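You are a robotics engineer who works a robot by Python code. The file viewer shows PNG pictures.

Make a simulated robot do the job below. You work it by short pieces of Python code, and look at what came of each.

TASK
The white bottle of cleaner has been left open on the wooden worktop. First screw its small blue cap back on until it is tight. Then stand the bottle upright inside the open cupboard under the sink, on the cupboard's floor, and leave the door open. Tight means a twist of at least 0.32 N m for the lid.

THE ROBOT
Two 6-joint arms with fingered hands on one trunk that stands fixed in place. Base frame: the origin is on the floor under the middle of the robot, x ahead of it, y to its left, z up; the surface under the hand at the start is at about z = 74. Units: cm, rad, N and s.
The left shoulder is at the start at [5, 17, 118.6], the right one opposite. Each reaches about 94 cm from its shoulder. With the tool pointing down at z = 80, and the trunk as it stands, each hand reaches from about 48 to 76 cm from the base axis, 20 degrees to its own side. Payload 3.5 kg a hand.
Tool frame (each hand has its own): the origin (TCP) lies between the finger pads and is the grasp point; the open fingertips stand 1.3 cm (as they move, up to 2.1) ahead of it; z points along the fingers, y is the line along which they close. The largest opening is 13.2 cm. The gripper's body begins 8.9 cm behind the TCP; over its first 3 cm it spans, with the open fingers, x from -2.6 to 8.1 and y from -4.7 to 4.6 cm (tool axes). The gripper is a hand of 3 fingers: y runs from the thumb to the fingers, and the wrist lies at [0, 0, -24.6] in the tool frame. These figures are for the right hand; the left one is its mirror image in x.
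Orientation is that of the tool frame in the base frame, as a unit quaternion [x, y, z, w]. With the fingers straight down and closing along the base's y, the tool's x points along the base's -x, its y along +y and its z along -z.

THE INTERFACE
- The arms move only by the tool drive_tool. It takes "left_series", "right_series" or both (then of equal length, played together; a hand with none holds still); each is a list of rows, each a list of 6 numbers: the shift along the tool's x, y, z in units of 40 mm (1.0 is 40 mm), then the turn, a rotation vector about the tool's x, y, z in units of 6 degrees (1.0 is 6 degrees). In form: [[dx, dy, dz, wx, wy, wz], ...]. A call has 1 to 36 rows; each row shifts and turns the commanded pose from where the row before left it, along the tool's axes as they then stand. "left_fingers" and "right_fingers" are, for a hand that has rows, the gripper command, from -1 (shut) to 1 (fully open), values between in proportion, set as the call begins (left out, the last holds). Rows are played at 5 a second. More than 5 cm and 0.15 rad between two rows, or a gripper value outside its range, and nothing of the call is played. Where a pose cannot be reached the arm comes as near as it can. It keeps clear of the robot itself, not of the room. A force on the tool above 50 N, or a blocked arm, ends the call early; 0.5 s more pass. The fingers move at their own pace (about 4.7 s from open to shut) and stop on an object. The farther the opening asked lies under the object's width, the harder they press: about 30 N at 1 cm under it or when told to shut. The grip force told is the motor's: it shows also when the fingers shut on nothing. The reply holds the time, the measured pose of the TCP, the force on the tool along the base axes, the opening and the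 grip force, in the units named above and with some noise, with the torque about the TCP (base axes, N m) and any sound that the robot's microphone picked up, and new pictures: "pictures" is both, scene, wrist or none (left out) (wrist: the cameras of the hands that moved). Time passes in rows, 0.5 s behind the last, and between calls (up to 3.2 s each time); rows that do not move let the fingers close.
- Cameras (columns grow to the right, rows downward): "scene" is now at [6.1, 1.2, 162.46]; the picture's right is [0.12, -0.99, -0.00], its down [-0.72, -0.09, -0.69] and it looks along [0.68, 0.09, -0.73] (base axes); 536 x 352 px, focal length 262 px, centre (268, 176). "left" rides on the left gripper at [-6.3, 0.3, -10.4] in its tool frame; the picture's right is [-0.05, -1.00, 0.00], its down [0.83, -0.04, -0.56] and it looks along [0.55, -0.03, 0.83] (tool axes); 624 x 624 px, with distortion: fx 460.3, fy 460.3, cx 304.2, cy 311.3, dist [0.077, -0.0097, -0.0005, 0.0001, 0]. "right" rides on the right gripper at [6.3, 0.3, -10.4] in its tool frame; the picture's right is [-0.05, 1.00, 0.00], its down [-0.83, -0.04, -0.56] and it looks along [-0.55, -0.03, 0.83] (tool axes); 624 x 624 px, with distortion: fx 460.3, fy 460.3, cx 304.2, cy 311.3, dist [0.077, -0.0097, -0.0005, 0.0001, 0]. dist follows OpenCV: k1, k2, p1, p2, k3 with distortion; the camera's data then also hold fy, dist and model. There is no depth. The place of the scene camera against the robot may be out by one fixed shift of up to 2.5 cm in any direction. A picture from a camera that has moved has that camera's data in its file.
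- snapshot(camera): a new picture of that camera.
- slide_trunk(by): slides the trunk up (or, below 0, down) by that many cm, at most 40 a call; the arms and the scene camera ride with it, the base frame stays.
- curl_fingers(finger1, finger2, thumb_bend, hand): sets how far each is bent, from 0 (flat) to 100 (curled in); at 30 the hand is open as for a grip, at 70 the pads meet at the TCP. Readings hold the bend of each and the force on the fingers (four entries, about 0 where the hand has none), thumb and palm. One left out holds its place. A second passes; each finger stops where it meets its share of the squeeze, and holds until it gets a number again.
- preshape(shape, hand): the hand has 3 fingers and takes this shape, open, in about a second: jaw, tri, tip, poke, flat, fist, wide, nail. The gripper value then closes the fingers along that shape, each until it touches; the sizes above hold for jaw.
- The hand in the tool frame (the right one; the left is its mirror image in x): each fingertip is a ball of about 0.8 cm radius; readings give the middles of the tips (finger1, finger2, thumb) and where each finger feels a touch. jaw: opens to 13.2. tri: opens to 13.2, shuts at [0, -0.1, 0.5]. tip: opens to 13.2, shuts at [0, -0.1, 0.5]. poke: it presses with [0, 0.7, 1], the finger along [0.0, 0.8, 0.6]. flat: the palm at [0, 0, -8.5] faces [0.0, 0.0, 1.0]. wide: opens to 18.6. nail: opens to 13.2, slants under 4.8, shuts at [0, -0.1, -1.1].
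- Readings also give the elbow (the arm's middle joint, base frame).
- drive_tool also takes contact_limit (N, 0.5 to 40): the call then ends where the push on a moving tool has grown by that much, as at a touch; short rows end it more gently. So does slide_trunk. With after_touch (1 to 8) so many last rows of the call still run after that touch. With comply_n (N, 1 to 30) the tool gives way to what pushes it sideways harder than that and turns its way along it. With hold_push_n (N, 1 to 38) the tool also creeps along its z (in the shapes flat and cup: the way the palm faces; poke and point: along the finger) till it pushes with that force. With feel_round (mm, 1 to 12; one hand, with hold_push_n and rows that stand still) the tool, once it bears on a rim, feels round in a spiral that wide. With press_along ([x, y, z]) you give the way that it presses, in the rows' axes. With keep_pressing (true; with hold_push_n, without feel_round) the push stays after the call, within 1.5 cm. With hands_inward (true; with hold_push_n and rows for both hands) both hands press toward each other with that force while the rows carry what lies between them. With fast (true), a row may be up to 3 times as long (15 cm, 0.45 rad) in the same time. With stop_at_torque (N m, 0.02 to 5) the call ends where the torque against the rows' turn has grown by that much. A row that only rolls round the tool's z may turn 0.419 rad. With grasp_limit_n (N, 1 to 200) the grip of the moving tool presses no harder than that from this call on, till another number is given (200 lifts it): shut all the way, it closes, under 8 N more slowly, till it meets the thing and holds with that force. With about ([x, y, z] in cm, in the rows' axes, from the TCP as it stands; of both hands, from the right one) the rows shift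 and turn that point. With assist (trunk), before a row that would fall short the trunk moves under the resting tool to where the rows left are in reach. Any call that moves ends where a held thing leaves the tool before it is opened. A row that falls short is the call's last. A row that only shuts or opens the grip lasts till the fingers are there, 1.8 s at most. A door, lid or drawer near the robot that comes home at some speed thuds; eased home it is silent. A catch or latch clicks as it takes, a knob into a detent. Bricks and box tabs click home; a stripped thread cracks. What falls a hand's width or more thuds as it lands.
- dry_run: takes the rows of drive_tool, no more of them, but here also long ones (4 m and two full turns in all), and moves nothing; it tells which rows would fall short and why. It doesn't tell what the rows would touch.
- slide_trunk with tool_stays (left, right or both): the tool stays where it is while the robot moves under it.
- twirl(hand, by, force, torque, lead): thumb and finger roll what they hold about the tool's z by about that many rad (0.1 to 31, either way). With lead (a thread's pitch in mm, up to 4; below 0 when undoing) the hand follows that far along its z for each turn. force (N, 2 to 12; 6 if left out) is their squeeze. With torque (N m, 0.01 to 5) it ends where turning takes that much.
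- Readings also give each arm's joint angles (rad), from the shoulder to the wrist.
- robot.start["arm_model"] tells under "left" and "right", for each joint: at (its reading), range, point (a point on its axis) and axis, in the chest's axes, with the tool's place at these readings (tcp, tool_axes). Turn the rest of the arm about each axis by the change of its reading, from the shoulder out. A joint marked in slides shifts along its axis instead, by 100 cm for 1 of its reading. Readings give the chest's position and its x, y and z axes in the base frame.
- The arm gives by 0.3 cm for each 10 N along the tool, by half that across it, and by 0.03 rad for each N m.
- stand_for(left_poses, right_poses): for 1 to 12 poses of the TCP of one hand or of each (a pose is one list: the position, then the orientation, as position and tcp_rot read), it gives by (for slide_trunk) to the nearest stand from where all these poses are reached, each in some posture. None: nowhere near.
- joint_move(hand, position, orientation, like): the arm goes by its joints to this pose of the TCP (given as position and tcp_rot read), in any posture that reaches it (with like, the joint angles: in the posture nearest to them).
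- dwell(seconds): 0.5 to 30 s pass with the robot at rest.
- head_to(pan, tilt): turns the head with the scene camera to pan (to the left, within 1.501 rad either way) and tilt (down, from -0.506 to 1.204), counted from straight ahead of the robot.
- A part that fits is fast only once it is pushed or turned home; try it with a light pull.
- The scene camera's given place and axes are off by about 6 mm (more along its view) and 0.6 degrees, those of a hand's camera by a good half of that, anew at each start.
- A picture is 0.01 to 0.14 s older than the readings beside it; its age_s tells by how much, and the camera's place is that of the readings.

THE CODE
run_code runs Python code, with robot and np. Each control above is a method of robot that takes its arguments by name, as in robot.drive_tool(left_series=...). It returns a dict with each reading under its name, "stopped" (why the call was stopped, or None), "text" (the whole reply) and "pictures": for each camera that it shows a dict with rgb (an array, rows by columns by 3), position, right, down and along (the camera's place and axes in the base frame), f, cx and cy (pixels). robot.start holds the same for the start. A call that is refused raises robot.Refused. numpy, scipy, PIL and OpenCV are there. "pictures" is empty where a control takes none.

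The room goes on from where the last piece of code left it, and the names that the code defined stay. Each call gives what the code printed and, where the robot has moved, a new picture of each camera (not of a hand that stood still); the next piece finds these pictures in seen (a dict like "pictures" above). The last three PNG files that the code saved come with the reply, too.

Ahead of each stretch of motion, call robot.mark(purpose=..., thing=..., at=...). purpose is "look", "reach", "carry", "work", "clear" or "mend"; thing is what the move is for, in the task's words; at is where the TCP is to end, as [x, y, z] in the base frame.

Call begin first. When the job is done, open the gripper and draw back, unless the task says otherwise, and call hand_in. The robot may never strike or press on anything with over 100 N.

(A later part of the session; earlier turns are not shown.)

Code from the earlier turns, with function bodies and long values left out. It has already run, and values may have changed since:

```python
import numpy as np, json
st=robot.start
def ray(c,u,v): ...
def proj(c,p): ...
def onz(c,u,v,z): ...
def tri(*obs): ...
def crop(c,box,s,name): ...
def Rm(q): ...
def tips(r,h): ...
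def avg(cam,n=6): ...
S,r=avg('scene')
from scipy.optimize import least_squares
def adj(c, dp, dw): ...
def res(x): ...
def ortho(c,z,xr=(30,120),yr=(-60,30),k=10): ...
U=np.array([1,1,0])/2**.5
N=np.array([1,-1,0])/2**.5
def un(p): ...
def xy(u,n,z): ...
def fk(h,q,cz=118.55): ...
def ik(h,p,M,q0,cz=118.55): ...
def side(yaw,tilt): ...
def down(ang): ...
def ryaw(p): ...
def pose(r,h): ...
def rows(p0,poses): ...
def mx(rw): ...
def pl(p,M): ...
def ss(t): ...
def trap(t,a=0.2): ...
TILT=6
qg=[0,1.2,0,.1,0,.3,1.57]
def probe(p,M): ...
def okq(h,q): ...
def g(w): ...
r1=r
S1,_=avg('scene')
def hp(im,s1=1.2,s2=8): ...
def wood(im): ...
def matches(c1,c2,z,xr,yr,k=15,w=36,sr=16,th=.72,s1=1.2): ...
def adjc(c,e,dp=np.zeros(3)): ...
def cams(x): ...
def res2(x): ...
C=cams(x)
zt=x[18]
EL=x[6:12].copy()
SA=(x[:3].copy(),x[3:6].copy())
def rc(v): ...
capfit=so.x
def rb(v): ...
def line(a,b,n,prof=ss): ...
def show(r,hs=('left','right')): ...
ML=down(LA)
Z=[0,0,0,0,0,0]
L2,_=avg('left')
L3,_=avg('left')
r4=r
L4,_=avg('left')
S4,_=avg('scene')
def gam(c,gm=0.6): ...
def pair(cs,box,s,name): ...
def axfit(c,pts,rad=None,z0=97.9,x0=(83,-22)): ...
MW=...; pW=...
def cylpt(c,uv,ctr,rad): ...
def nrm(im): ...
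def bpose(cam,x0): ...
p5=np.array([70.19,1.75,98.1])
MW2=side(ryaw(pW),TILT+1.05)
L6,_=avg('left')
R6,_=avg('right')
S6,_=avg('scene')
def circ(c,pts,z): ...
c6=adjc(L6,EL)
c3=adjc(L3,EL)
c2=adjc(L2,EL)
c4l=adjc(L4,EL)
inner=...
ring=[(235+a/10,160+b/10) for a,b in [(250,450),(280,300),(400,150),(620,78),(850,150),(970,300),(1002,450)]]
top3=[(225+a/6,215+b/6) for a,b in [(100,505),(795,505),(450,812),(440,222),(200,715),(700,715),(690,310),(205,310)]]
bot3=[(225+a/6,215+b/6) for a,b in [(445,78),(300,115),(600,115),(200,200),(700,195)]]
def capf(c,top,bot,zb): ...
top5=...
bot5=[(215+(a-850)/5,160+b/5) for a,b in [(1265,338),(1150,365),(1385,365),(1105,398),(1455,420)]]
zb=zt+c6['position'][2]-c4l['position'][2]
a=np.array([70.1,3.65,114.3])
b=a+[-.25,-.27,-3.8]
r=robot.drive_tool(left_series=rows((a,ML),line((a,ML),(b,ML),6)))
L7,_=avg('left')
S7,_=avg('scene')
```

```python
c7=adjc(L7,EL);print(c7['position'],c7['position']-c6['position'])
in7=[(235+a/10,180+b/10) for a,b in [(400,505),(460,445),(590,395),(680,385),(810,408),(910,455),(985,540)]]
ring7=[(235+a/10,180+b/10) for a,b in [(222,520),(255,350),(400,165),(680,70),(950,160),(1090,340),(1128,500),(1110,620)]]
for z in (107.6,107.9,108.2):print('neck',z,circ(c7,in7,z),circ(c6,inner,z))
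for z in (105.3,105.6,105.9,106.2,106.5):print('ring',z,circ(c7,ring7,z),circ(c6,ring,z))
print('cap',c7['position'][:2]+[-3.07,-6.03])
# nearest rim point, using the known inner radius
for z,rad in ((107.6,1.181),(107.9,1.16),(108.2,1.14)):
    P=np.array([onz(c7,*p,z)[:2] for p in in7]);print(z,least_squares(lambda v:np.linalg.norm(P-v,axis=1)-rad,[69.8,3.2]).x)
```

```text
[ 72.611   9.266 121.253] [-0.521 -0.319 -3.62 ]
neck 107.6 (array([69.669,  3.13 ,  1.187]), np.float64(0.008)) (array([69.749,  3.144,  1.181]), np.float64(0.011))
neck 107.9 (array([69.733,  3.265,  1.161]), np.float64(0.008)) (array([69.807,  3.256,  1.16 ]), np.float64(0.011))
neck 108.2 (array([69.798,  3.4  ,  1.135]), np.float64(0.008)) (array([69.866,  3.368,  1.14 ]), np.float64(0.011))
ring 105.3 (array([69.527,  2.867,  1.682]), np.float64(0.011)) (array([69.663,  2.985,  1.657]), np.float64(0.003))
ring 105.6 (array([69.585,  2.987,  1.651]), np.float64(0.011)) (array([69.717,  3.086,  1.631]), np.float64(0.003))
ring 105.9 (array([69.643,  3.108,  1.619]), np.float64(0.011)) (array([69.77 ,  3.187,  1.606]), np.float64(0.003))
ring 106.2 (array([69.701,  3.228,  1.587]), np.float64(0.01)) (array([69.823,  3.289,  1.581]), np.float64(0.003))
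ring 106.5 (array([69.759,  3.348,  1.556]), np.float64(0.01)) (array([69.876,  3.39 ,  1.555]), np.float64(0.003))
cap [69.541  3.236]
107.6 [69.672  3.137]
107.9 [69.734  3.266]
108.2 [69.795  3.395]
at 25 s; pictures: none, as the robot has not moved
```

```python
a=np.array([69.62,3.35,110.62])
ps=[a+[.12,.02,-.3],a+[.18,.03,-.7]]+[a+[.18,.03,-z] for z in np.arange(1.0,2.81,.15)]
robot.mark(purpose='carry',thing='small blue cap',at=[69.8,3.4,108.2])
r=robot.drive_tool(left_series=rows((a,ML),[(p,ML) for p in ps]),contact_limit=3);show(r);r8=r
L8,_=avg('left');crop(gam(L8),(215,160,385,360),5,'a.png')
```

```text
t 28.4 stopped: stopped in row 15 (left hand): the force on the tool changed by as much as was asked; the commanded pose now lies on the row's line, as far along as the tool got
  left_position: [69.87, 3.29, 108.29]
  left_tcp_rot: [-0.513, 0.858, 0.003, -0.002]
  left_force: [-0.5, 0.5, 1.3]
  left_torque: [0.01, 0.01, 0.03]
  left_grip_width: 2.33
  left_grip_force: 19.8
  left_bend: [64.0, 64.0, 63.0]
  left_finger forces: [9.9, 11.2, 0.0, 0.0, 18.9, 0.1]
  left_fingertips: [[-1.21, 1.96, 0.5], [1.2, 1.81, 0.52], [-0.05, -2.06, 0.32]]
  left_touch: [[-0.83, 1.3, 0.54], [0.87, 1.43, 0.39], [0.08, -1.49, 0.41]]
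  left_joint angles: [-0.208, 1.784, 0.0, 0.26, -0.002, -1.787, 2.855]
  right_position: [70.29, 1.84, 97.98]
  right_tcp_rot: [0.742, 0.104, 0.656, -0.091]
  right_force: [-0.2, -0.1, -0.4]
  right_torque: [0.01, -0.02, 0.03]
  right_grip_width: 5.02
  right_grip_force: 19.7
  right_bend: [63.0, 63.0, 45.0]
  right_finger forces: [13.1, 12.4, 0.0, 0.0, 24.8, 0.0]
  right_fingertips: [[1.22, 1.97, 0.5], [-1.14, 1.89, 0.52], [-0.05, -5.43, 0.42]]
  right_touch: [[1.08, 1.41, 0.38], [-1.16, 1.42, 0.6], [-0.04, -4.94, -0.27]]
  right_joint angles: [-0.281, 1.187, 0.0, 0.049, 0.014, 0.26, 1.557]
  left joints allow a turn about the tool's z of: [5.76, 0.0]
  trunk travel left (down, up): [-67.1, 3.9]
  chest position: [0.02, 0.02, 118.55]
  stopped in row 15 (left hand): the force on the tool changed by as much as was asked; the commanded pose now lies on the row's line, as far along as the tool got
at 28 s; pictures: scene, left, a.png
```

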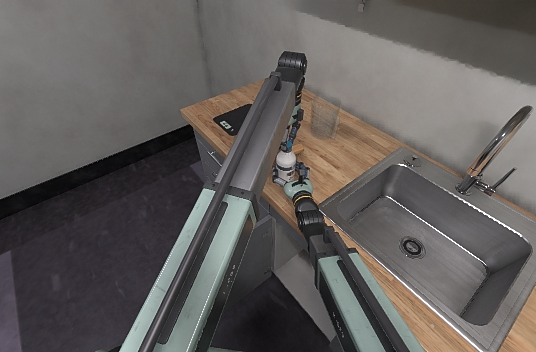

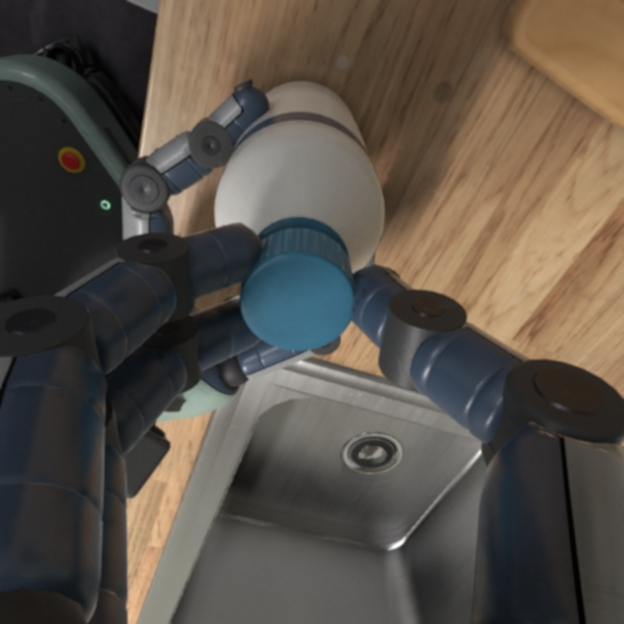

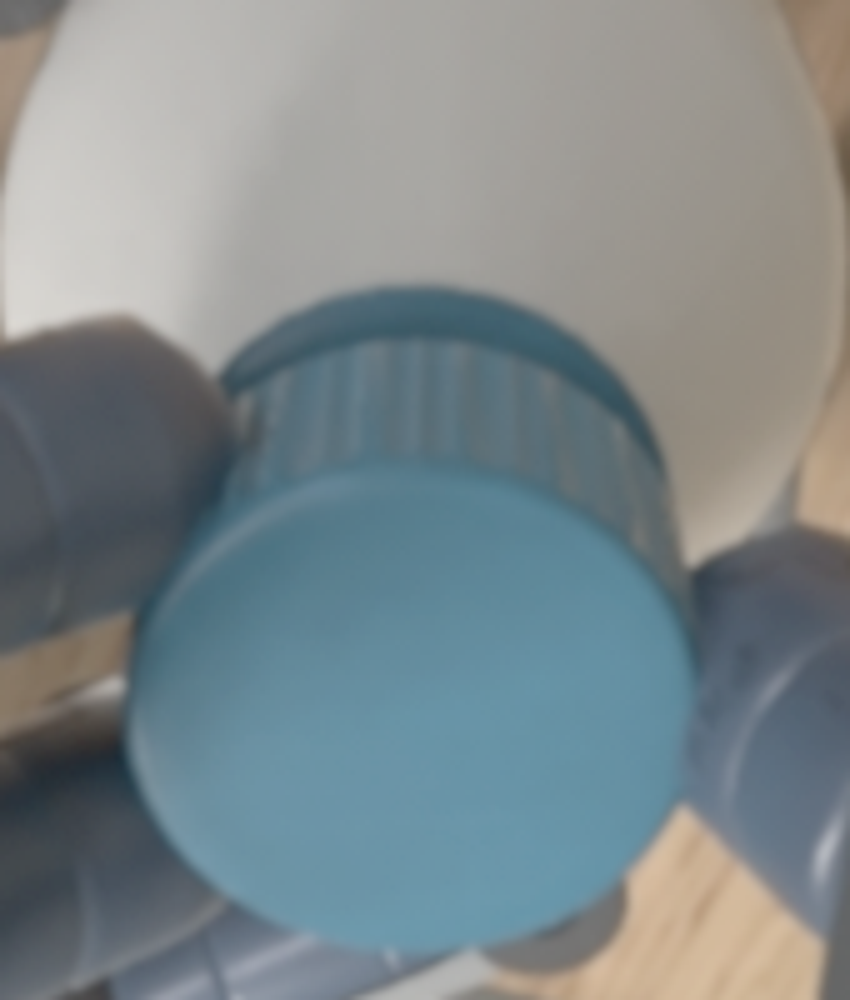

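```python
robot.mark(purpose='work',thing='small blue cap',at=[69.85,3.3,108.0])
rw=[[0,0,0,0,0,w] for w in [0.6,1.1]+[1.55]*33+[1.1]]
print(np.radians(6)*sum(x[5] for x in rw))
d=robot.dry_run(left_series=rw)['text'];print(d)
if 'every row' in d:
    r=robot.drive_tool(left_series=rw,hold_push_n=4,stop_at_torque=0.2,about=[0,0.06,0]);show(r);r9=r
    R9,_=avg('right');print(bpose(R9,[70,3.5,98,0,0,.3]))
    L9,_=avg('left');pair([gam(L8),gam(L9)],(215,160,385,360),5,'a.png')
```

```text
5.649630788705646
every row is in reach
left fingertips at the last pose, as now bent (base frame): [[67.9, 4.3, 107.7], [68.4, 1.9, 107.7], [72.1, 3.6, 107.8]]
t 35.2 stopped: stopped in row 31 (left hand): the torque grew by the amount asked; the commanded pose is now the measured one
  left_position: [69.92, 3.34, 107.82]
  left_tcp_rot: [0.98, -0.197, -0.002, 0.0]
  left_force: [-0.2, -0.4, 0.7]
  left_torque: [0.01, 0.04, -0.02]
  left_grip_width: 2.34
  left_grip_force: 19.9
  left_bend: [64.0, 66.0, 63.0]
  left_finger forces: [11.7, 9.9, 0.0, 0.0, 18.6, 0.0]
  left_fingertips: [[-1.21, 1.96, 0.5], [1.17, 1.5, 0.33], [-0.05, -2.06, 0.32]]
  left_touch: [[-0.97, 1.49, 0.49], [0.8, 1.22, 0.32], [-0.09, -1.49, 0.42]]
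  left_joint angles: [-0.206, 1.778, 0.0, 0.258, 0.002, -1.78, -1.761]
  right_position: [70.28, 1.66, 97.9]
  right_tcp_rot: [0.743, 0.101, 0.656, -0.087]
  right_force: [-0.7, -0.4, -0.5]
  right_torque: [-0.04, 0.03, -0.04]
  right_grip_width: 5.19
  right_grip_force: 19.9
  right_bend: [64.0, 64.0, 45.0]
  right_finger forces: [13.3, 13.1, 0.0, 0.0, 27.2, 0.0]
  right_fingertips: [[1.31, 1.87, 0.42], [-1.22, 1.82, 0.52], [-0.02, -5.54, 0.31]]
  right_touch: [[1.11, 1.31, 0.27], [-1.25, 1.3, 0.45], [-0.05, -4.98, -0.22]]
  right_joint angles: [-0.283, 1.187, 0.0, 0.049, 0.052, 0.26, 1.52]
  left joints allow a turn about the tool's z of: [1.222, -4.712]
  trunk travel left (down, up): [-67.1, 3.9]
  chest position: [0.03, 0.02, 118.55]
  stopped in row 31 (left hand): the torque grew by the amount asked; the commanded pose is now the measured one
(array([69.836,  3.486, 97.956]), array([-0.001,  0.001,  1.   ]), np.float64(17.68390237781717), np.float64(7.228781163458532))
at 35 s; pictures: scene, left, a.png
```

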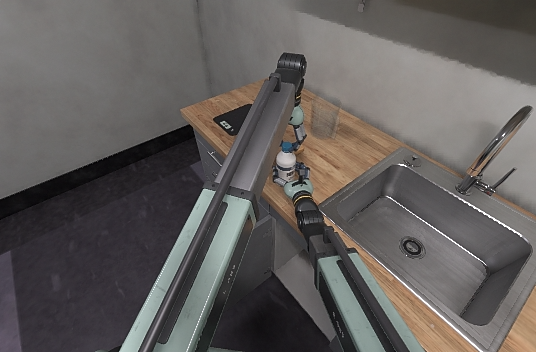

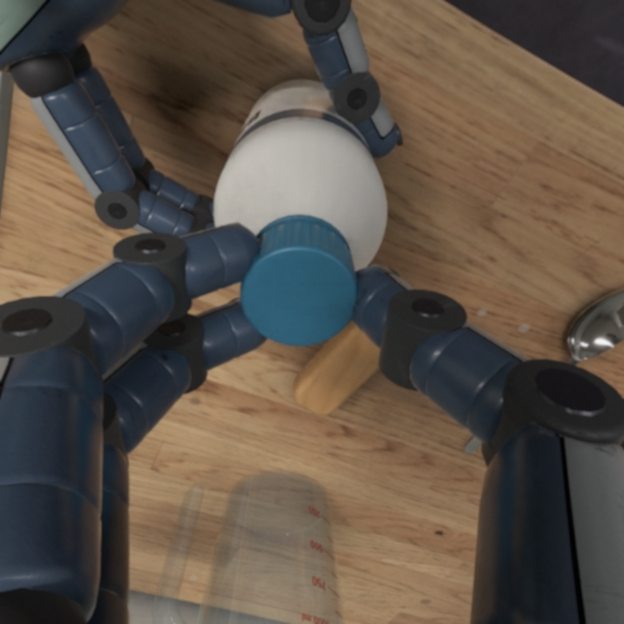

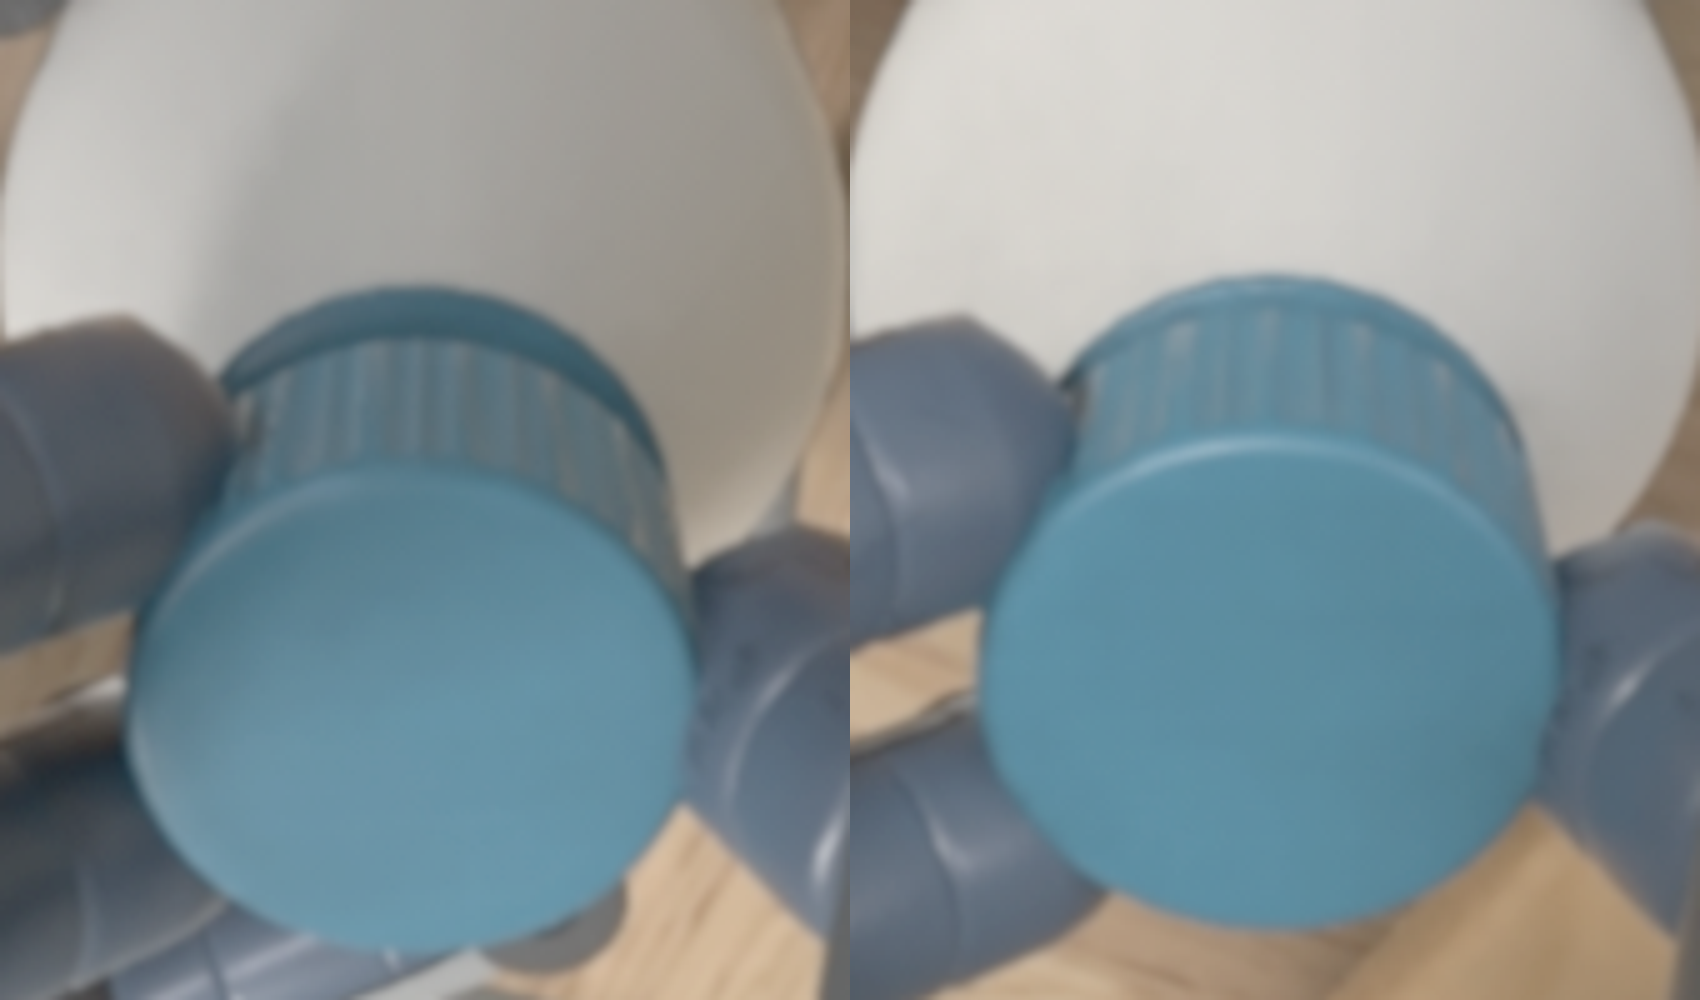

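```python
robot.mark(purpose='work',thing='small blue cap',at=[69.9,3.3,107.8])
r=robot.drive_tool(left_series=[Z]+[[0,0,0,0,0,.2]]*14,stop_at_torque=0.45,about=[-0.13,0.02,0],grasp_limit_n=30);show(r);r10=r
R10,_=avg('right');print(bpose(R10,[70,3.5,98,0,0,.3]))
L10,_=avg('left');pair([gam(L9),gam(L10)],(215,160,385,360),5,'a.png')
```

```text
t 39.7 stopped: None
  left_position: [69.87, 3.3, 107.84]
  left_tcp_rot: [0.943, -0.332, -0.002, 0.001]
  left_force: [1.4, -3.0, 1.9]
  left_torque: [-0.1, 0.02, 0.48]
  left_grip_width: 2.25
  left_grip_force: 29.8
  left_bend: [63.0, 66.0, 63.0]
  left_finger forces: [16.2, 19.8, 0.1, 0.0, 27.0, 0.0]
  left_fingertips: [[-1.21, 1.96, 0.5], [1.14, 1.47, 0.41], [-0.01, -2.02, 0.34]]
  left_touch: [[-0.89, 1.49, 0.53], [0.81, 1.28, 0.55], [0.04, -1.42, 0.35]]
  left_joint angles: [-0.206, 1.778, 0.0, 0.26, 0.002, -1.784, -2.042]
  right_position: [70.26, 1.68, 97.87]
  right_tcp_rot: [0.743, 0.1, 0.657, -0.084]
  right_force: [-0.5, 3.2, 0.5]
  right_torque: [-0.13, -0.04, -0.41]
  right_grip_width: 5.27
  right_grip_force: 20.2
  right_bend: [65.0, 65.0, 44.0]
  right_finger forces: [11.1, 12.6, 0.0, 0.0, 29.3, 0.1]
  right_fingertips: [[1.22, 1.7, 0.31], [-1.17, 1.77, 0.47], [0.01, -5.6, 0.4]]
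  right_touch: [[1.19, 1.23, 0.25], [-1.2, 1.21, 0.35], [-0.02, -5.11, -0.32]]
  right_joint angles: [-0.284, 1.187, 0.0, 0.049, 0.093, 0.262, 1.478]
  left joints allow a turn about the tool's z of: [0.873, -5.061]
  trunk travel left (down, up): [-67.1, 3.9]
  chest position: [0.02, 0.02, 118.56]
(array([69.879,  3.449, 97.71 ]), array([0.002, 0.008, 1.   ]), np.float64(22.11207657313659), np.float64(15.396370130056924))
at 40 s; pictures: scene, left, a.png
```

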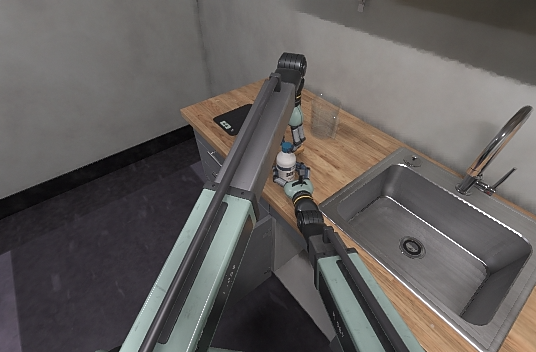

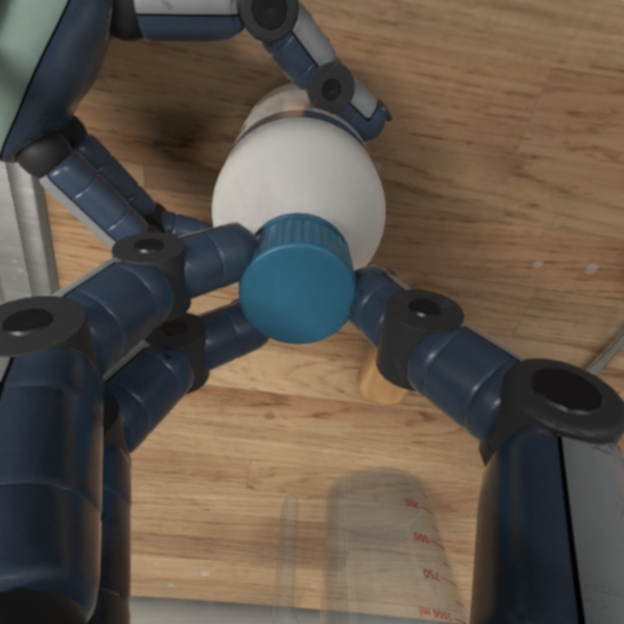

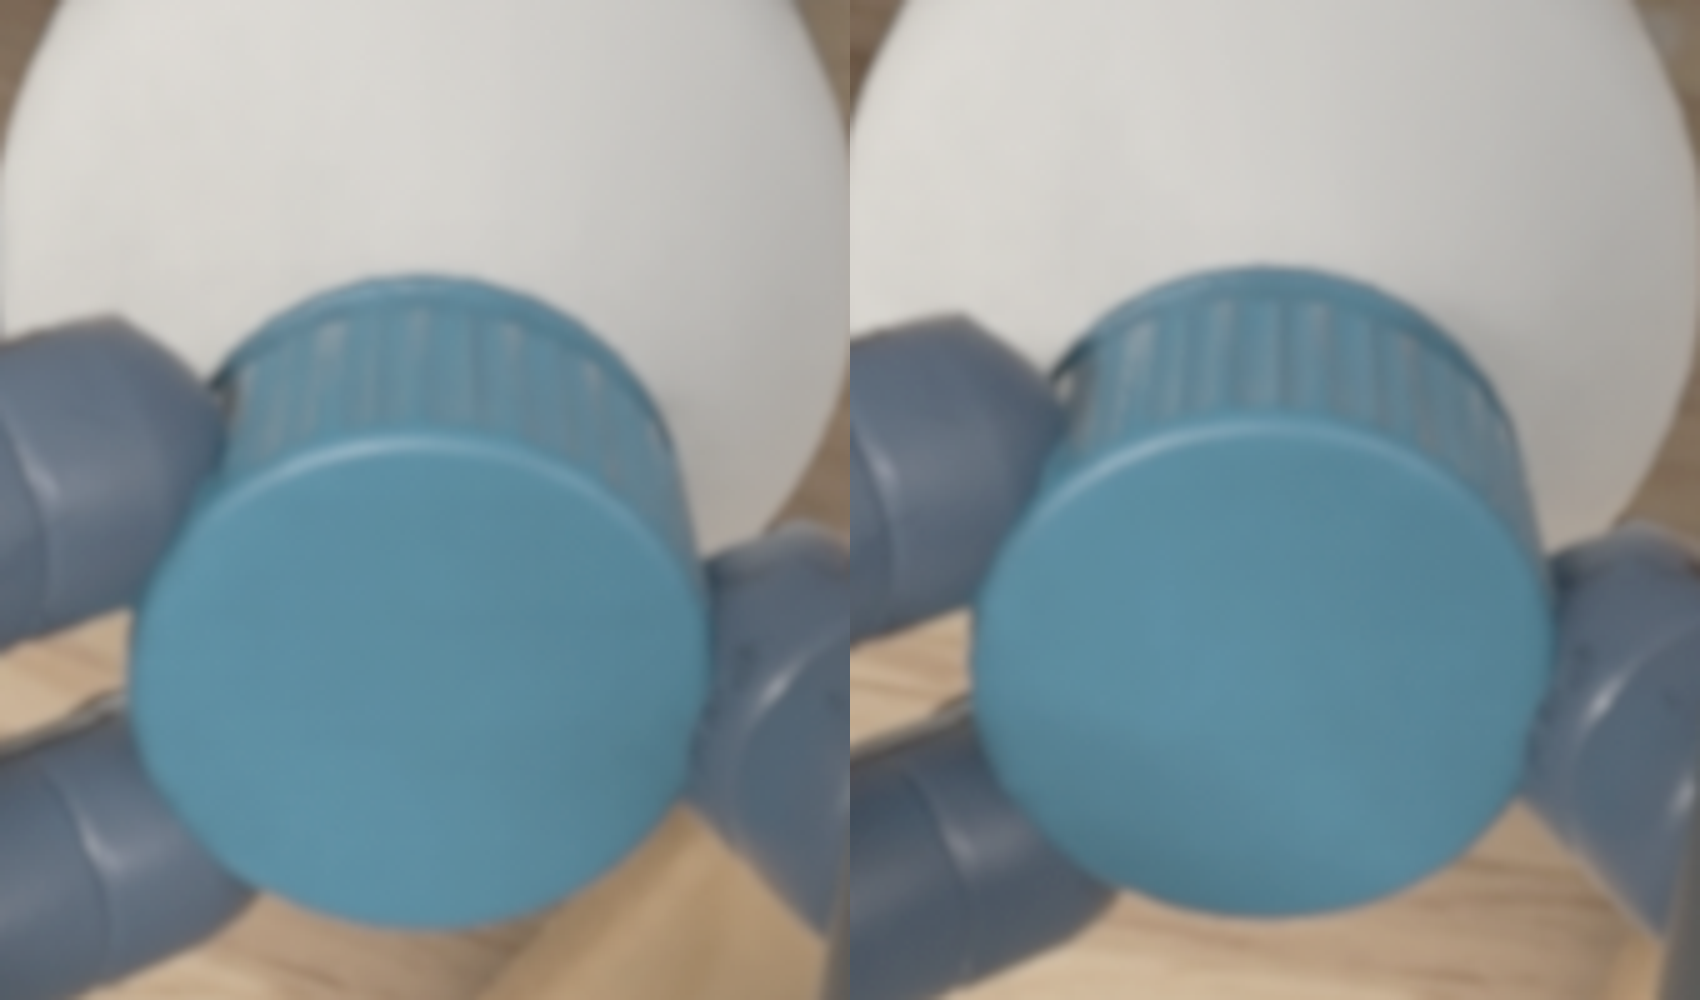

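```python
S10,_=avg('scene')
for j1 in (-0.2,-0.3,-0.4,-0.5,-0.6,-0.7):
    print(j1,''.join('#' if okq('right',[j1,j2,0,0.015,0.,0.26,1.57]) else '.' for j2 in np.arange(1.9,2.41,0.05)))
s=adj(S,*SA);l=C['L']
zs=(70,72,74)
print('door hinge top', [un(onz(s,271.5,218,z)) for z in zs])
print('door mid top', [un(onz(s,224,249,z)) for z in zs])
print('door free top', [un(onz(l,107,285,z)) for z in zs])
print('door near top', [un(onz(l,293,103,z)) for z in zs])
print('closed door top', [un(onz(s,358,305.3,z)) for z in zs])
zs=(10,12,14,16,18)
print('floor left', [un(onz(s,275.3,271,z)) for z in zs])
print('floor right', [un(onz(s,330.5,342.5,z)) for z in zs])
crop(S,(215,0,295,80),10,'a.png');crop(S4,(255,90,335,170),10,'b.png');crop(S10,(245,40,325,120),10,'c.png')
```

```text
-0.2 ###########
-0.3 ###########
-0.4 ###########
-0.5 ###########
-0.6 .##########
-0.7 .##########
door hinge top [array([53.456, 42.496, 70.   ]), array([52.392, 41.626, 72.   ]), array([51.328, 40.756, 74.   ])]
door mid top [array([53.659, 19.603, 70.   ]), array([52.591, 19.237, 72.   ]), array([51.522, 18.872, 74.   ])]
door free top [array([52.568, -3.693, 70.   ]), array([52.789, -2.187, 72.   ]), array([53.01 , -0.681, 74.   ])]
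door near top [array([52.457, 35.538, 70.   ]), array([52.681, 35.793, 72.   ]), array([52.906, 36.048, 74.   ])]
closed door top [array([ 9.484, 43.246, 70.   ]), array([ 9.39 , 42.359, 72.   ]), array([ 9.296, 41.473, 74.   ])]
floor left [array([54.72 , 46.858, 10.   ]), array([54.063, 46.276, 12.   ]), array([53.406, 45.695, 14.   ]), array([52.749, 45.113, 16.   ]), array([52.092, 44.532, 18.   ])]
floor right [array([ 9.693, 45.259, 10.   ]), array([ 9.634, 44.699, 12.   ]), array([ 9.574, 44.139, 14.   ]), array([ 9.515, 43.578, 16.   ]), array([ 9.456, 43.018, 18.   ])]
at 40 s; pictures: scene, a.png, b.png, c.png
```

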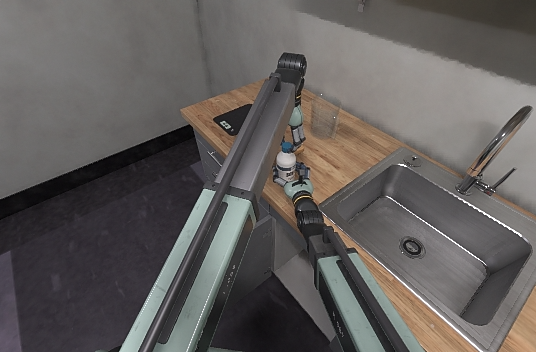

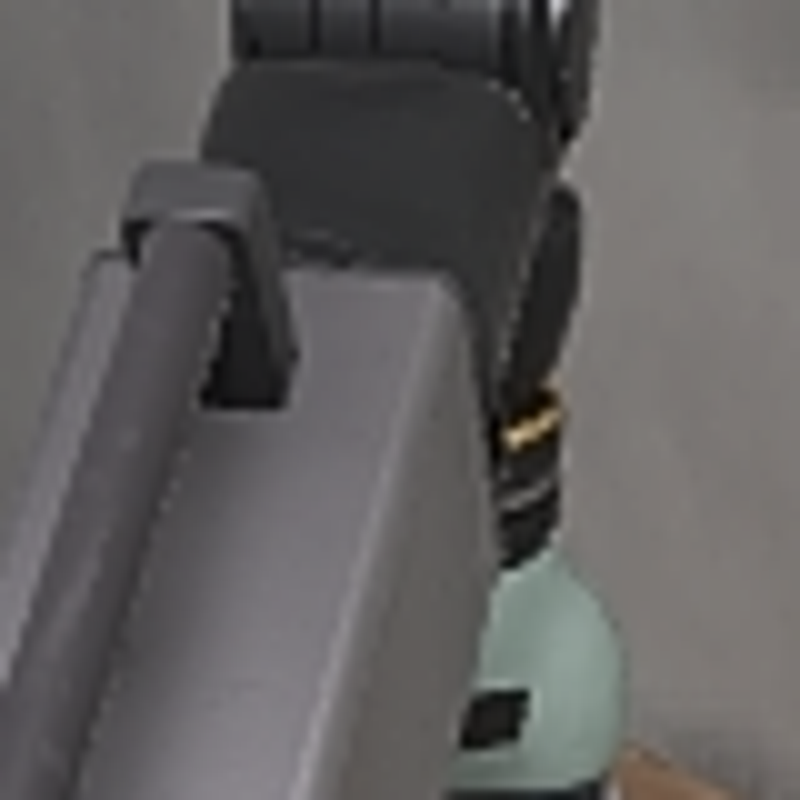

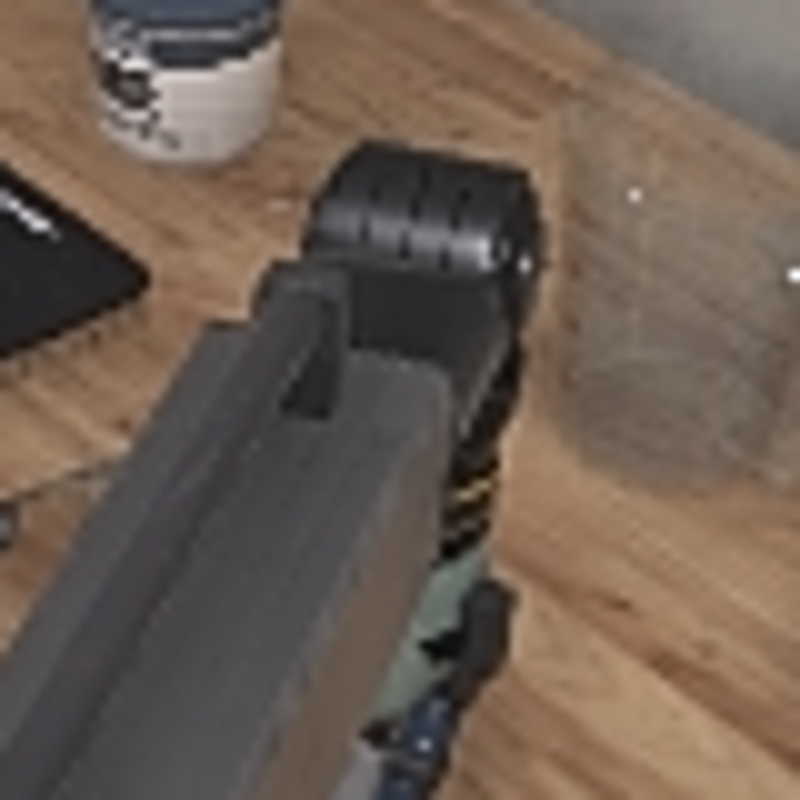

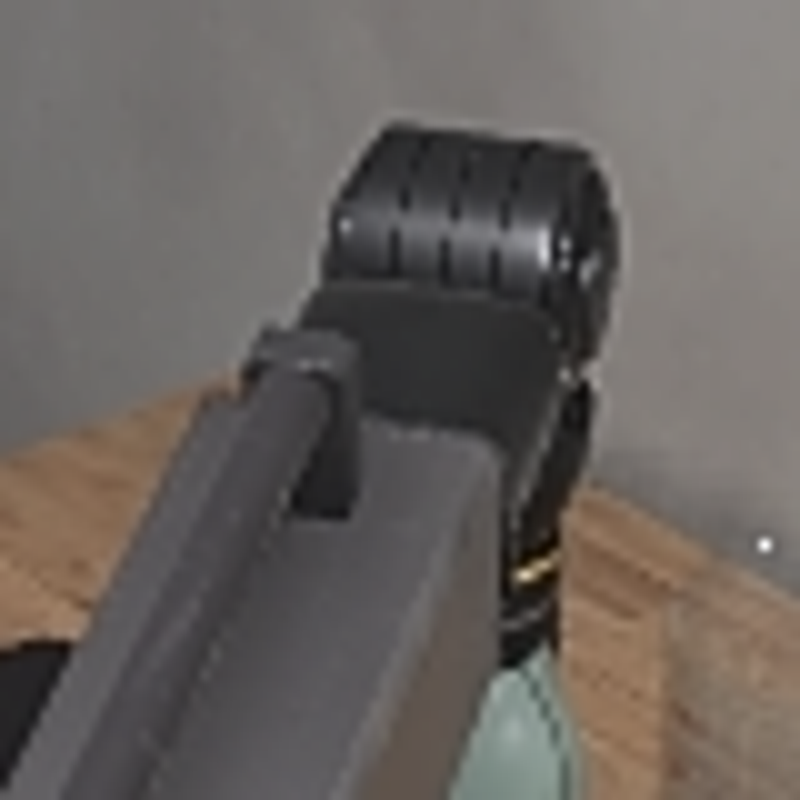

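```python
def armframe(h,q,cz=118.55):
    p,M=fk(h,np.array(q),cz);w=p-24.63*M[:,2];sh=np.array([4.97,17 if h=='left' else -17,cz+.07])
    a=(w-sh)/np.linalg.norm(w-sh);y=np.cross([0,0,1],a);y/=np.linalg.norm(y);return w,np.stack([a,y,np.cross(a,y)],1),sh
def inarm(c,h,q):
    w,A,_=armframe(h,q);c=adj(c,*SA);o=dict(c);o['position']=A.T@(c['position']-w)
    for k in('right','down','along'):o[k]=A.T@c[k]
    return o
a0=inarm(S,'left',st['left_joint angles']);a4=inarm(S4,'left',r4['left_joint angles']);a10=inarm(S10,'left',r10['left_joint angles']);ar=inarm(S1,'right',r1['right_joint angles'])
print('bracket top',tri((a0,235,16.2),(a4,286,116.2),(a10,275.5,72.8),(ar,220+738/4.5,60+752/4.5)))
print('bracket foot',tri((a0,239.3,40.7),(a4,285.5,131.7),(a10,277,91.7)))
print('tube end right',tri((a0,260,27.7),(a4,298.5,126.8),(a10,293.5,84.2)))
for c,uv in ((a4,(300,105.2)),(a10,(293.5,53.5))):
    o,d=ray(c,*uv);print('wrist radius',abs(o[0]*d[2]-o[2]*d[0])/np.hypot(d[0],d[2]))
```

```text
bracket top (array([-12.295,  -0.103,   6.985]), [0.1, 0.05, 0.13, 0.05])
bracket foot (array([-13.707,  -0.588,   3.548]), [0.04, 0.05, 0.01])
tube end right (array([-9.519, -3.031,  2.7  ]), [0.16, 0.16, 0.05])
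wrist radius 2.9780555721539
wrist radius 2.901475904871643
at 40 s; pictures: none, as the robot has not moved
```

```python
pr,Mr=pose(r10,'right');pL,MLn=pose(r10,'left')
angL=np.degrees(np.arctan2(-MLn[1,0],-MLn[0,0]));print(angL);ML2=down(angL)
Mr=side(ryaw(pr),TILT+1.05)
pb=pr-Mr[:,2]*4.6;pb[2]=pr[2];print(ik('right',pb,Mr,qg))
n=18
posesR=[(pr+(pb-pr)*ss((i-9)/7),Mr) for i in range(1,n+1)]
posesL=[(pL+np.array([0,0,2.0])*ss((i-12)/6),ML2) for i in range(1,n+1)]
rR=rows((pr,Mr),posesR);rL=rows((pL,ML2),posesL)
d=robot.dry_run(right_series=rR,left_series=rL)['text'];print(d)
if 'every row' in d:
    robot.mark(purpose='clear',thing='white bottle of cleaner',at=pb.tolist())
    r=robot.drive_tool(right_series=rR,left_series=rL,right_fingers=g(12));show(r);r11=r
```

```text
141.20865688621512
[-0.278  1.143  0.     0.007 -0.003  0.305  1.574]
every row is in reach
left fingertips at the last pose, as now bent (base frame): [[67.8, 2.6, 109.4], [69.9, 1.4, 109.5], [71.2, 4.9, 109.4]]
right fingertips at the last pose, as now bent (base frame): [[66.9, -1.1, 99.0], [66.6, -1.2, 96.6], [64.8, 5.9, 97.8]]
t 44.8 stopped: None
  left_position: [70.0, 3.27, 109.84]
  left_tcp_rot: [0.941, -0.337, 0.002, -0.001]
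  left_force: [-0.4, -0.1, -2.1]
  left_torque: [0.03, -0.03, 0.03]
  left_grip_width: 2.26
  left_grip_force: 29.6
  left_bend: [64.0, 66.0, 63.0]
  left_finger forces: [18.0, 13.9, 0.0, 0.0, 28.0, 0.1]
  left_fingertips: [[-1.21, 1.96, 0.5], [1.24, 1.59, 0.41], [-0.01, -2.02, 0.34]]
  left_touch: [[-0.9, 1.52, 0.55], [0.76, 1.21, 0.41], [-0.13, -1.42, 0.41]]
  left_joint angles: [-0.208, 1.806, 0.0, 0.262, 0.0, -1.803, -2.051]
  right_position: [65.99, 0.4, 97.77]
  right_tcp_rot: [0.742, 0.104, 0.656, -0.087]
  right_force: [0.3, 0.3, 0.3]
  right_torque: [0.04, 0.01, 0.0]
  right_grip_width: 12.09
  right_grip_force: 0.0
  right_bend: [34.0, 34.0, 33.0]
  right_finger forces: [0.1, 0.0, 0.0, 0.1, 0.1, 0.0]
  right_fingertips: [[1.18, 6.81, 0.42], [-1.24, 6.73, 0.62], [0.0, -6.87, 0.41]]
  right_joint angles: [-0.284, 1.147, 0.0, 0.007, 0.052, 0.302, 1.517]
  left joints allow a turn about the tool's z of: [0.873, -5.061]
  right joints allow a turn about the tool's z of: [1.396, -4.538]
  trunk travel left (down, up): [-67.1, 3.9]
  chest position: [0.04, 0.02, 118.55]
at 45 s; pictures: scene, right, left
```

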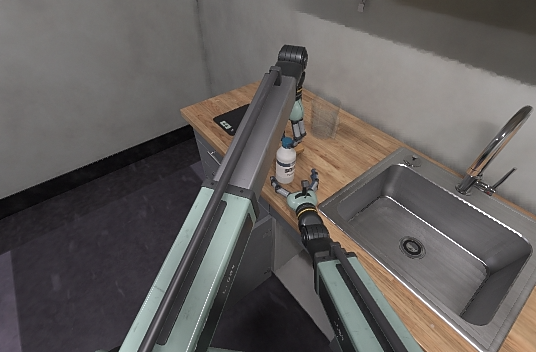

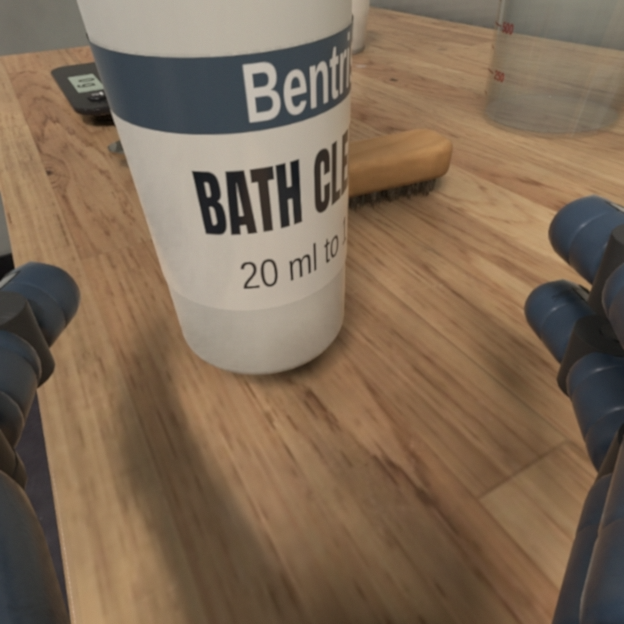

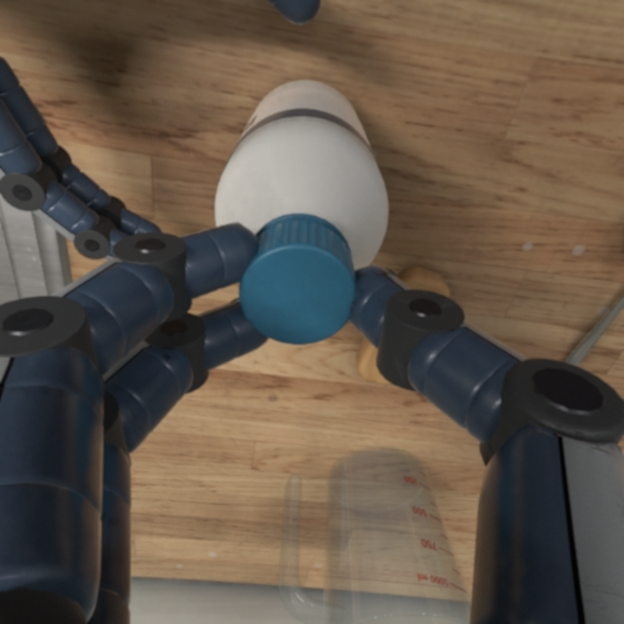

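```python
def seg(a,b,r,n=8): return np.c_[np.linspace(a,b,n),np.full(n,r)]
def spheres(h,p,M,cz,opn,bottle=False):
    sx=1 if h=='right' else -1;T=lambda v:p+M@np.array(v,float)
    w=T([0,0,-24.63]);sh=np.array([4.97,-17*sx,cz+.07]);a=(w-sh)/np.linalg.norm(w-sh);up=np.cross(a,np.cross([0,0,1],a));up/=np.linalg.norm(up)
    o=[seg(sh+a*8,sh+a*31,5.8,10),seg(sh+a*31,w-a*10,4.6,10),seg(w-a*10,w,3.9,5),seg(sh+a*10+up*6,w-a*12.5+up*6,1.1,14),seg(w,T([0,0,-14]),3.6,5),seg(T([0,-2,-11]),T([0,2,-11]),3,3),seg(T([sx*3,0,-11]),T([sx*6.8,0,-11]),2.2,3)]
    y=opn/2+.85;k=max(y*.6+3,5)
    for xx,sg in((1.2,1),(-1.2,1),(0,-1)):
        o+=[seg(T([xx,sg*3.3,-8.5]),T([xx,sg*k,-4.3]),1.3,4),seg(T([xx,sg*k,-4.3]),T([xx,sg*y,.45]),1.0,5)]
    if bottle:o+=[seg(T([0,0,4.5]),T([0,0,14.5]),3.25,10)]
    return np.concatenate(o)
def gap(A,B): return (np.linalg.norm(A[:,None,:3]-B[None,:,:3],axis=2)-A[:,None,3]-B[None,:,3]).min()
BOX=dict(top=([-80,38,87],[120,101,91.6]),apron=([-80,42,71.5],[120,101,91]),door=([52.5,-2.5,14],[58,42,72]),shut=([-80,42,10],[9.6,44.5,72]),side=([52.6,42,0],[120,101,91]),tap=([7,70,105],[12,96,130]))
def env(A):
    P=np.c_[A[:,:3]@U,A[:,:3]@N,A[:,2]]
    return {k:round(float((np.linalg.norm(np.maximum(0,np.maximum(np.array(lo)-P,P-np.array(hi))),axis=1)-A[:,3]).min()),1) for k,(lo,hi) in BOX.items()}
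def bez(P,t):
    P=np.array(P,float)
    while len(P)>1:P=P[:-1]*(1-t)+P[1:]*t
    return P[0]
pL,_=pose(r11,'left');pr,Mr=pose(r11,'right');qa=np.array(r11['right_joint angles']);f0=fk('right',qa)
COR=xy(40.5,28,99);n=36;posesL=[];posesR=[]
for i in range(1,n+1):
    t=i/n
    p=bez([pL,pL+[3.5,8,0],[62,13,pL[2]],COR],float(ss(i/32)));p[2]=pL[2]+(COR[2]-pL[2])*ss((i-24)/12)
    Ml=down(angL+(135-angL)*ss(t));posesL.append((p,Ml))
    q=qa.copy();q[0]+=0.2*ss((i-4)/11)-0.275*ss((i-21)/15);q[1]+=(2.375-qa[1])*trap((i-9)/27,.25);q[4]*=1-ss(t);q[6]+=(1.57-qa[6])*ss(t)
    a,M=fk('right',q);a=a+(pr-f0[0])*(1-t);posesR.append((a,M))
    A=spheres('left',p,Ml,118.55,2.3,True);B=spheres('right',a,M,118.55,12)
    if i%2==0:print(i,un(p),a,round(gap(A,B),1),min(env(B).values()),ik('left',p,Ml,r11['left_joint angles'])[3].round(3))
rL=rows((pL,down(angL)),posesL);rR=rows((pr,f0[1]),posesR);print(mx(rL),mx(rR))
print(robot.dry_run(right_series=rR,left_series=rL)['text'])
for dz in (0,-10,-20,-30,-40,-50,-55,-60):
    e=np.array([0,0,dz]);print(dz,env(spheres('left',p+e,Ml,118.55+dz,2.3,True)),env(spheres('right',a+e,M,118.55+dz,12)))
B=spheres('right',a+[0,0,-54],M,64.55,12)
for w in (xy(38,36,37),xy(34,45,35.5),xy(30,54,35.5),xy(30,54,32)):
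    A=spheres('left',w,Ml,64.55,2.3,True);print(un(w),env(A),gap(A,B).round(1),ik('left',w,Ml,r11['left_joint angles'],64.55),robot.stand_for(left_poses=[pl(w,Ml)])['text'])
```

```text
2 [ 52.078  47.076 109.84 ] [65.985  0.405 97.787] 2.3 4.0 0.264
4 [ 52.775  46.742 109.84 ] [65.978  0.416 97.804] 2.2 4.0 0.265
6 [ 53.684  46.154 109.84 ] [66.264 -0.633 97.821] 1.4 4.0 0.265
8 [ 54.556  45.275 109.84 ] [66.898 -3.239 97.839] 1.3 4.0 0.263
10 [ 55.158  44.086 109.84 ] [67.628 -6.526 98.143] 3.9 4.3 0.257
12 [ 55.31   42.592 109.84 ] [ 68.747  -9.549 100.455] 7.5 6.4 0.247
14 [ 54.901  40.836 109.84 ] [ 70.066 -11.451 105.127] 10.3 9.9 0.231
16 [ 53.904  38.892 109.84 ] [ 71.133 -11.631 112.228] 9.0 14.3 0.21
18 [ 52.368  36.858 109.84 ] [ 71.392 -11.573 120.317] 10.8 18.7 0.186
20 [ 50.409  34.842 109.84 ] [ 70.676 -11.597 128.379] 12.0 22.4 0.159
22 [ 48.195  32.952 109.84 ] [ 68.976 -11.479 136.296] 11.9 22.6 0.131
24 [ 45.927  31.281 109.84 ] [ 66.204 -10.137 143.951] 12.0 25.2 0.105
26 [ 43.819  29.903 109.037] [ 62.363  -8.045 151.232] 13.3 29.4 0.08
28 [ 42.084  28.871 107.03 ] [ 57.52   -5.925 158.032] 13.1 30.4 0.057
30 [ 40.92   28.225 104.42 ] [ 51.95  -4.37 164.13] 14.0 31.4 0.039
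32 [ 40.5   28.   101.81] [ 47.197  -3.397 168.325] 15.8 32.1 0.029
34 [40.5   28.    99.803] [ 44.109  -2.851 170.659] 17.0 32.5 0.026
36 [40.5 28.  99. ] [ 43.03   -2.655 171.414] 17.3 32.7 0.025
(np.float64(1.4788644348359448), np.float64(0.004510417573393914)) (np.float64(4.313261811078416), np.float64(0.06671475181607134))
every row is in reach
left fingertips at the last pose, as now bent (base frame): [[46.2, 8.7, 98.5], [48.1, 7.2, 98.6], [49.8, 10.5, 98.6]]
right fingertips at the last pose, as now bent (base frame): [[44.8, -9.6, 172.6], [46.8, -8.7, 171.6], [40.9, 3.6, 172.0]]
0 {'top': 6.8, 'apron': 10.8, 'door': 14.1, 'shut': 32.9, 'side': 15.3, 'tap': 45.8} {'top': 32.7, 'apron': 35.4, 'door': 70.8, 'shut': 51.9, 'side': 61.3, 'tap': 41.1}
-10 {'top': 7.1, 'apron': 10.8, 'door': 9.0, 'shut': 30.8, 'side': 14.6, 'tap': 46.9} {'top': 24.6, 'apron': 27.8, 'door': 64.2, 'shut': 43.0, 'side': 54.4, 'tap': 39.8}
-20 {'top': 6.5, 'apron': 10.5, 'door': 8.8, 'shut': 29.7, 'side': 14.3, 'tap': 46.9} {'top': 18.1, 'apron': 21.8, 'door': 57.6, 'shut': 34.6, 'side': 48.3, 'tap': 36.8}
-30 {'top': 6.3, 'apron': 10.3, 'door': 5.8, 'shut': 27.6, 'side': 14.3, 'tap': 48.1} {'top': 14.0, 'apron': 17.9, 'door': 51.0, 'shut': 27.1, 'side': 42.7, 'tap': 33.5}
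-40 {'top': 6.7, 'apron': 10.1, 'door': 5.7, 'shut': 27.6, 'side': 14.3, 'tap': 51.2} {'top': 10.3, 'apron': 14.2, 'door': 44.7, 'shut': 21.4, 'side': 37.4, 'tap': 32.8}
-50 {'top': 12.8, 'apron': 10.1, 'door': 5.7, 'shut': 27.6, 'side': 14.3, 'tap': 55.8} {'top': 7.8, 'apron': 11.8, 'door': 39.7, 'shut': 17.6, 'side': 33.2, 'tap': 32.8}
-55 {'top': 17.0, 'apron': 10.4, 'door': 5.7, 'shut': 27.6, 'side': 14.3, 'tap': 58.5} {'top': 6.7, 'apron': 10.7, 'door': 36.8, 'shut': 15.7, 'side': 31.1, 'tap': 32.8}
-60 {'top': 21.5, 'apron': 12.2, 'door': 5.7, 'shut': 27.6, 'side': 14.3, 'tap': 61.6} {'top': 6.0, 'apron': 10.0, 'door': 34.3, 'shut': 13.9, 'side': 29.6, 'tap': 32.8}
[38. 36. 37.] {'top': 21.5, 'apron': 7.7, 'door': 8.2, 'shut': 22.6, 'side': 10.0, 'tap': 57.0} 16.7 [-0.319  1.511  0.     0.08  -0.    -1.511 -2.038] by: -30.0
[34.  45.  35.5] {'top': 19.3, 'apron': 7.2, 'door': 12.5, 'shut': 17.5, 'side': 12.3, 'tap': 52.0} 14.5 [-0.454  1.492  0.     0.148 -0.    -1.492 -1.903] by: -60.0
[30.  54.  35.5] {'top': 18.6, 'apron': 3.4, 'door': 19.9, 'shut': 12.6, 'side': 16.3, 'tap': 47.0} 12.4 [-0.558  1.501  0.     0.223 -0.    -1.501 -1.798] by: -50.0
[30. 54. 32.] {'top': 21.0, 'apron': 6.3, 'door': 19.9, 'shut': 12.6, 'side': 16.3, 'tap': 50.1} 13.1 [-0.558  1.447  0.     0.227 -0.    -1.447 -1.798] by: -60.0
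at 45 s; pictures: scene
```

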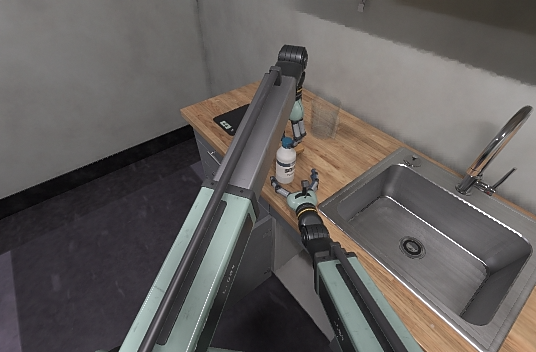

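```python
robot.mark(purpose='look',thing='room above the worktop',at=pr.tolist())
r=robot.head_to(pan=-0.15,tilt=0.35);S12=r['pictures']['scene'];print({k:v for k,v in S12.items() if k!='rgb'})
crop(S12,(0,0,536,352),3,'a.png')
```

```text
{'position': array([  8.13,  -1.82, 167.68]), 'right': array([-0.149, -0.989,  0.   ]), 'down': array([-0.342,  0.051, -0.938]), 'along': array([ 0.928, -0.14 , -0.346]), 'f': 261.6, 'cx': 268.0, 'cy': 176.0, 'age_s': 0.048}
at 46 s; pictures: scene, a.png
```

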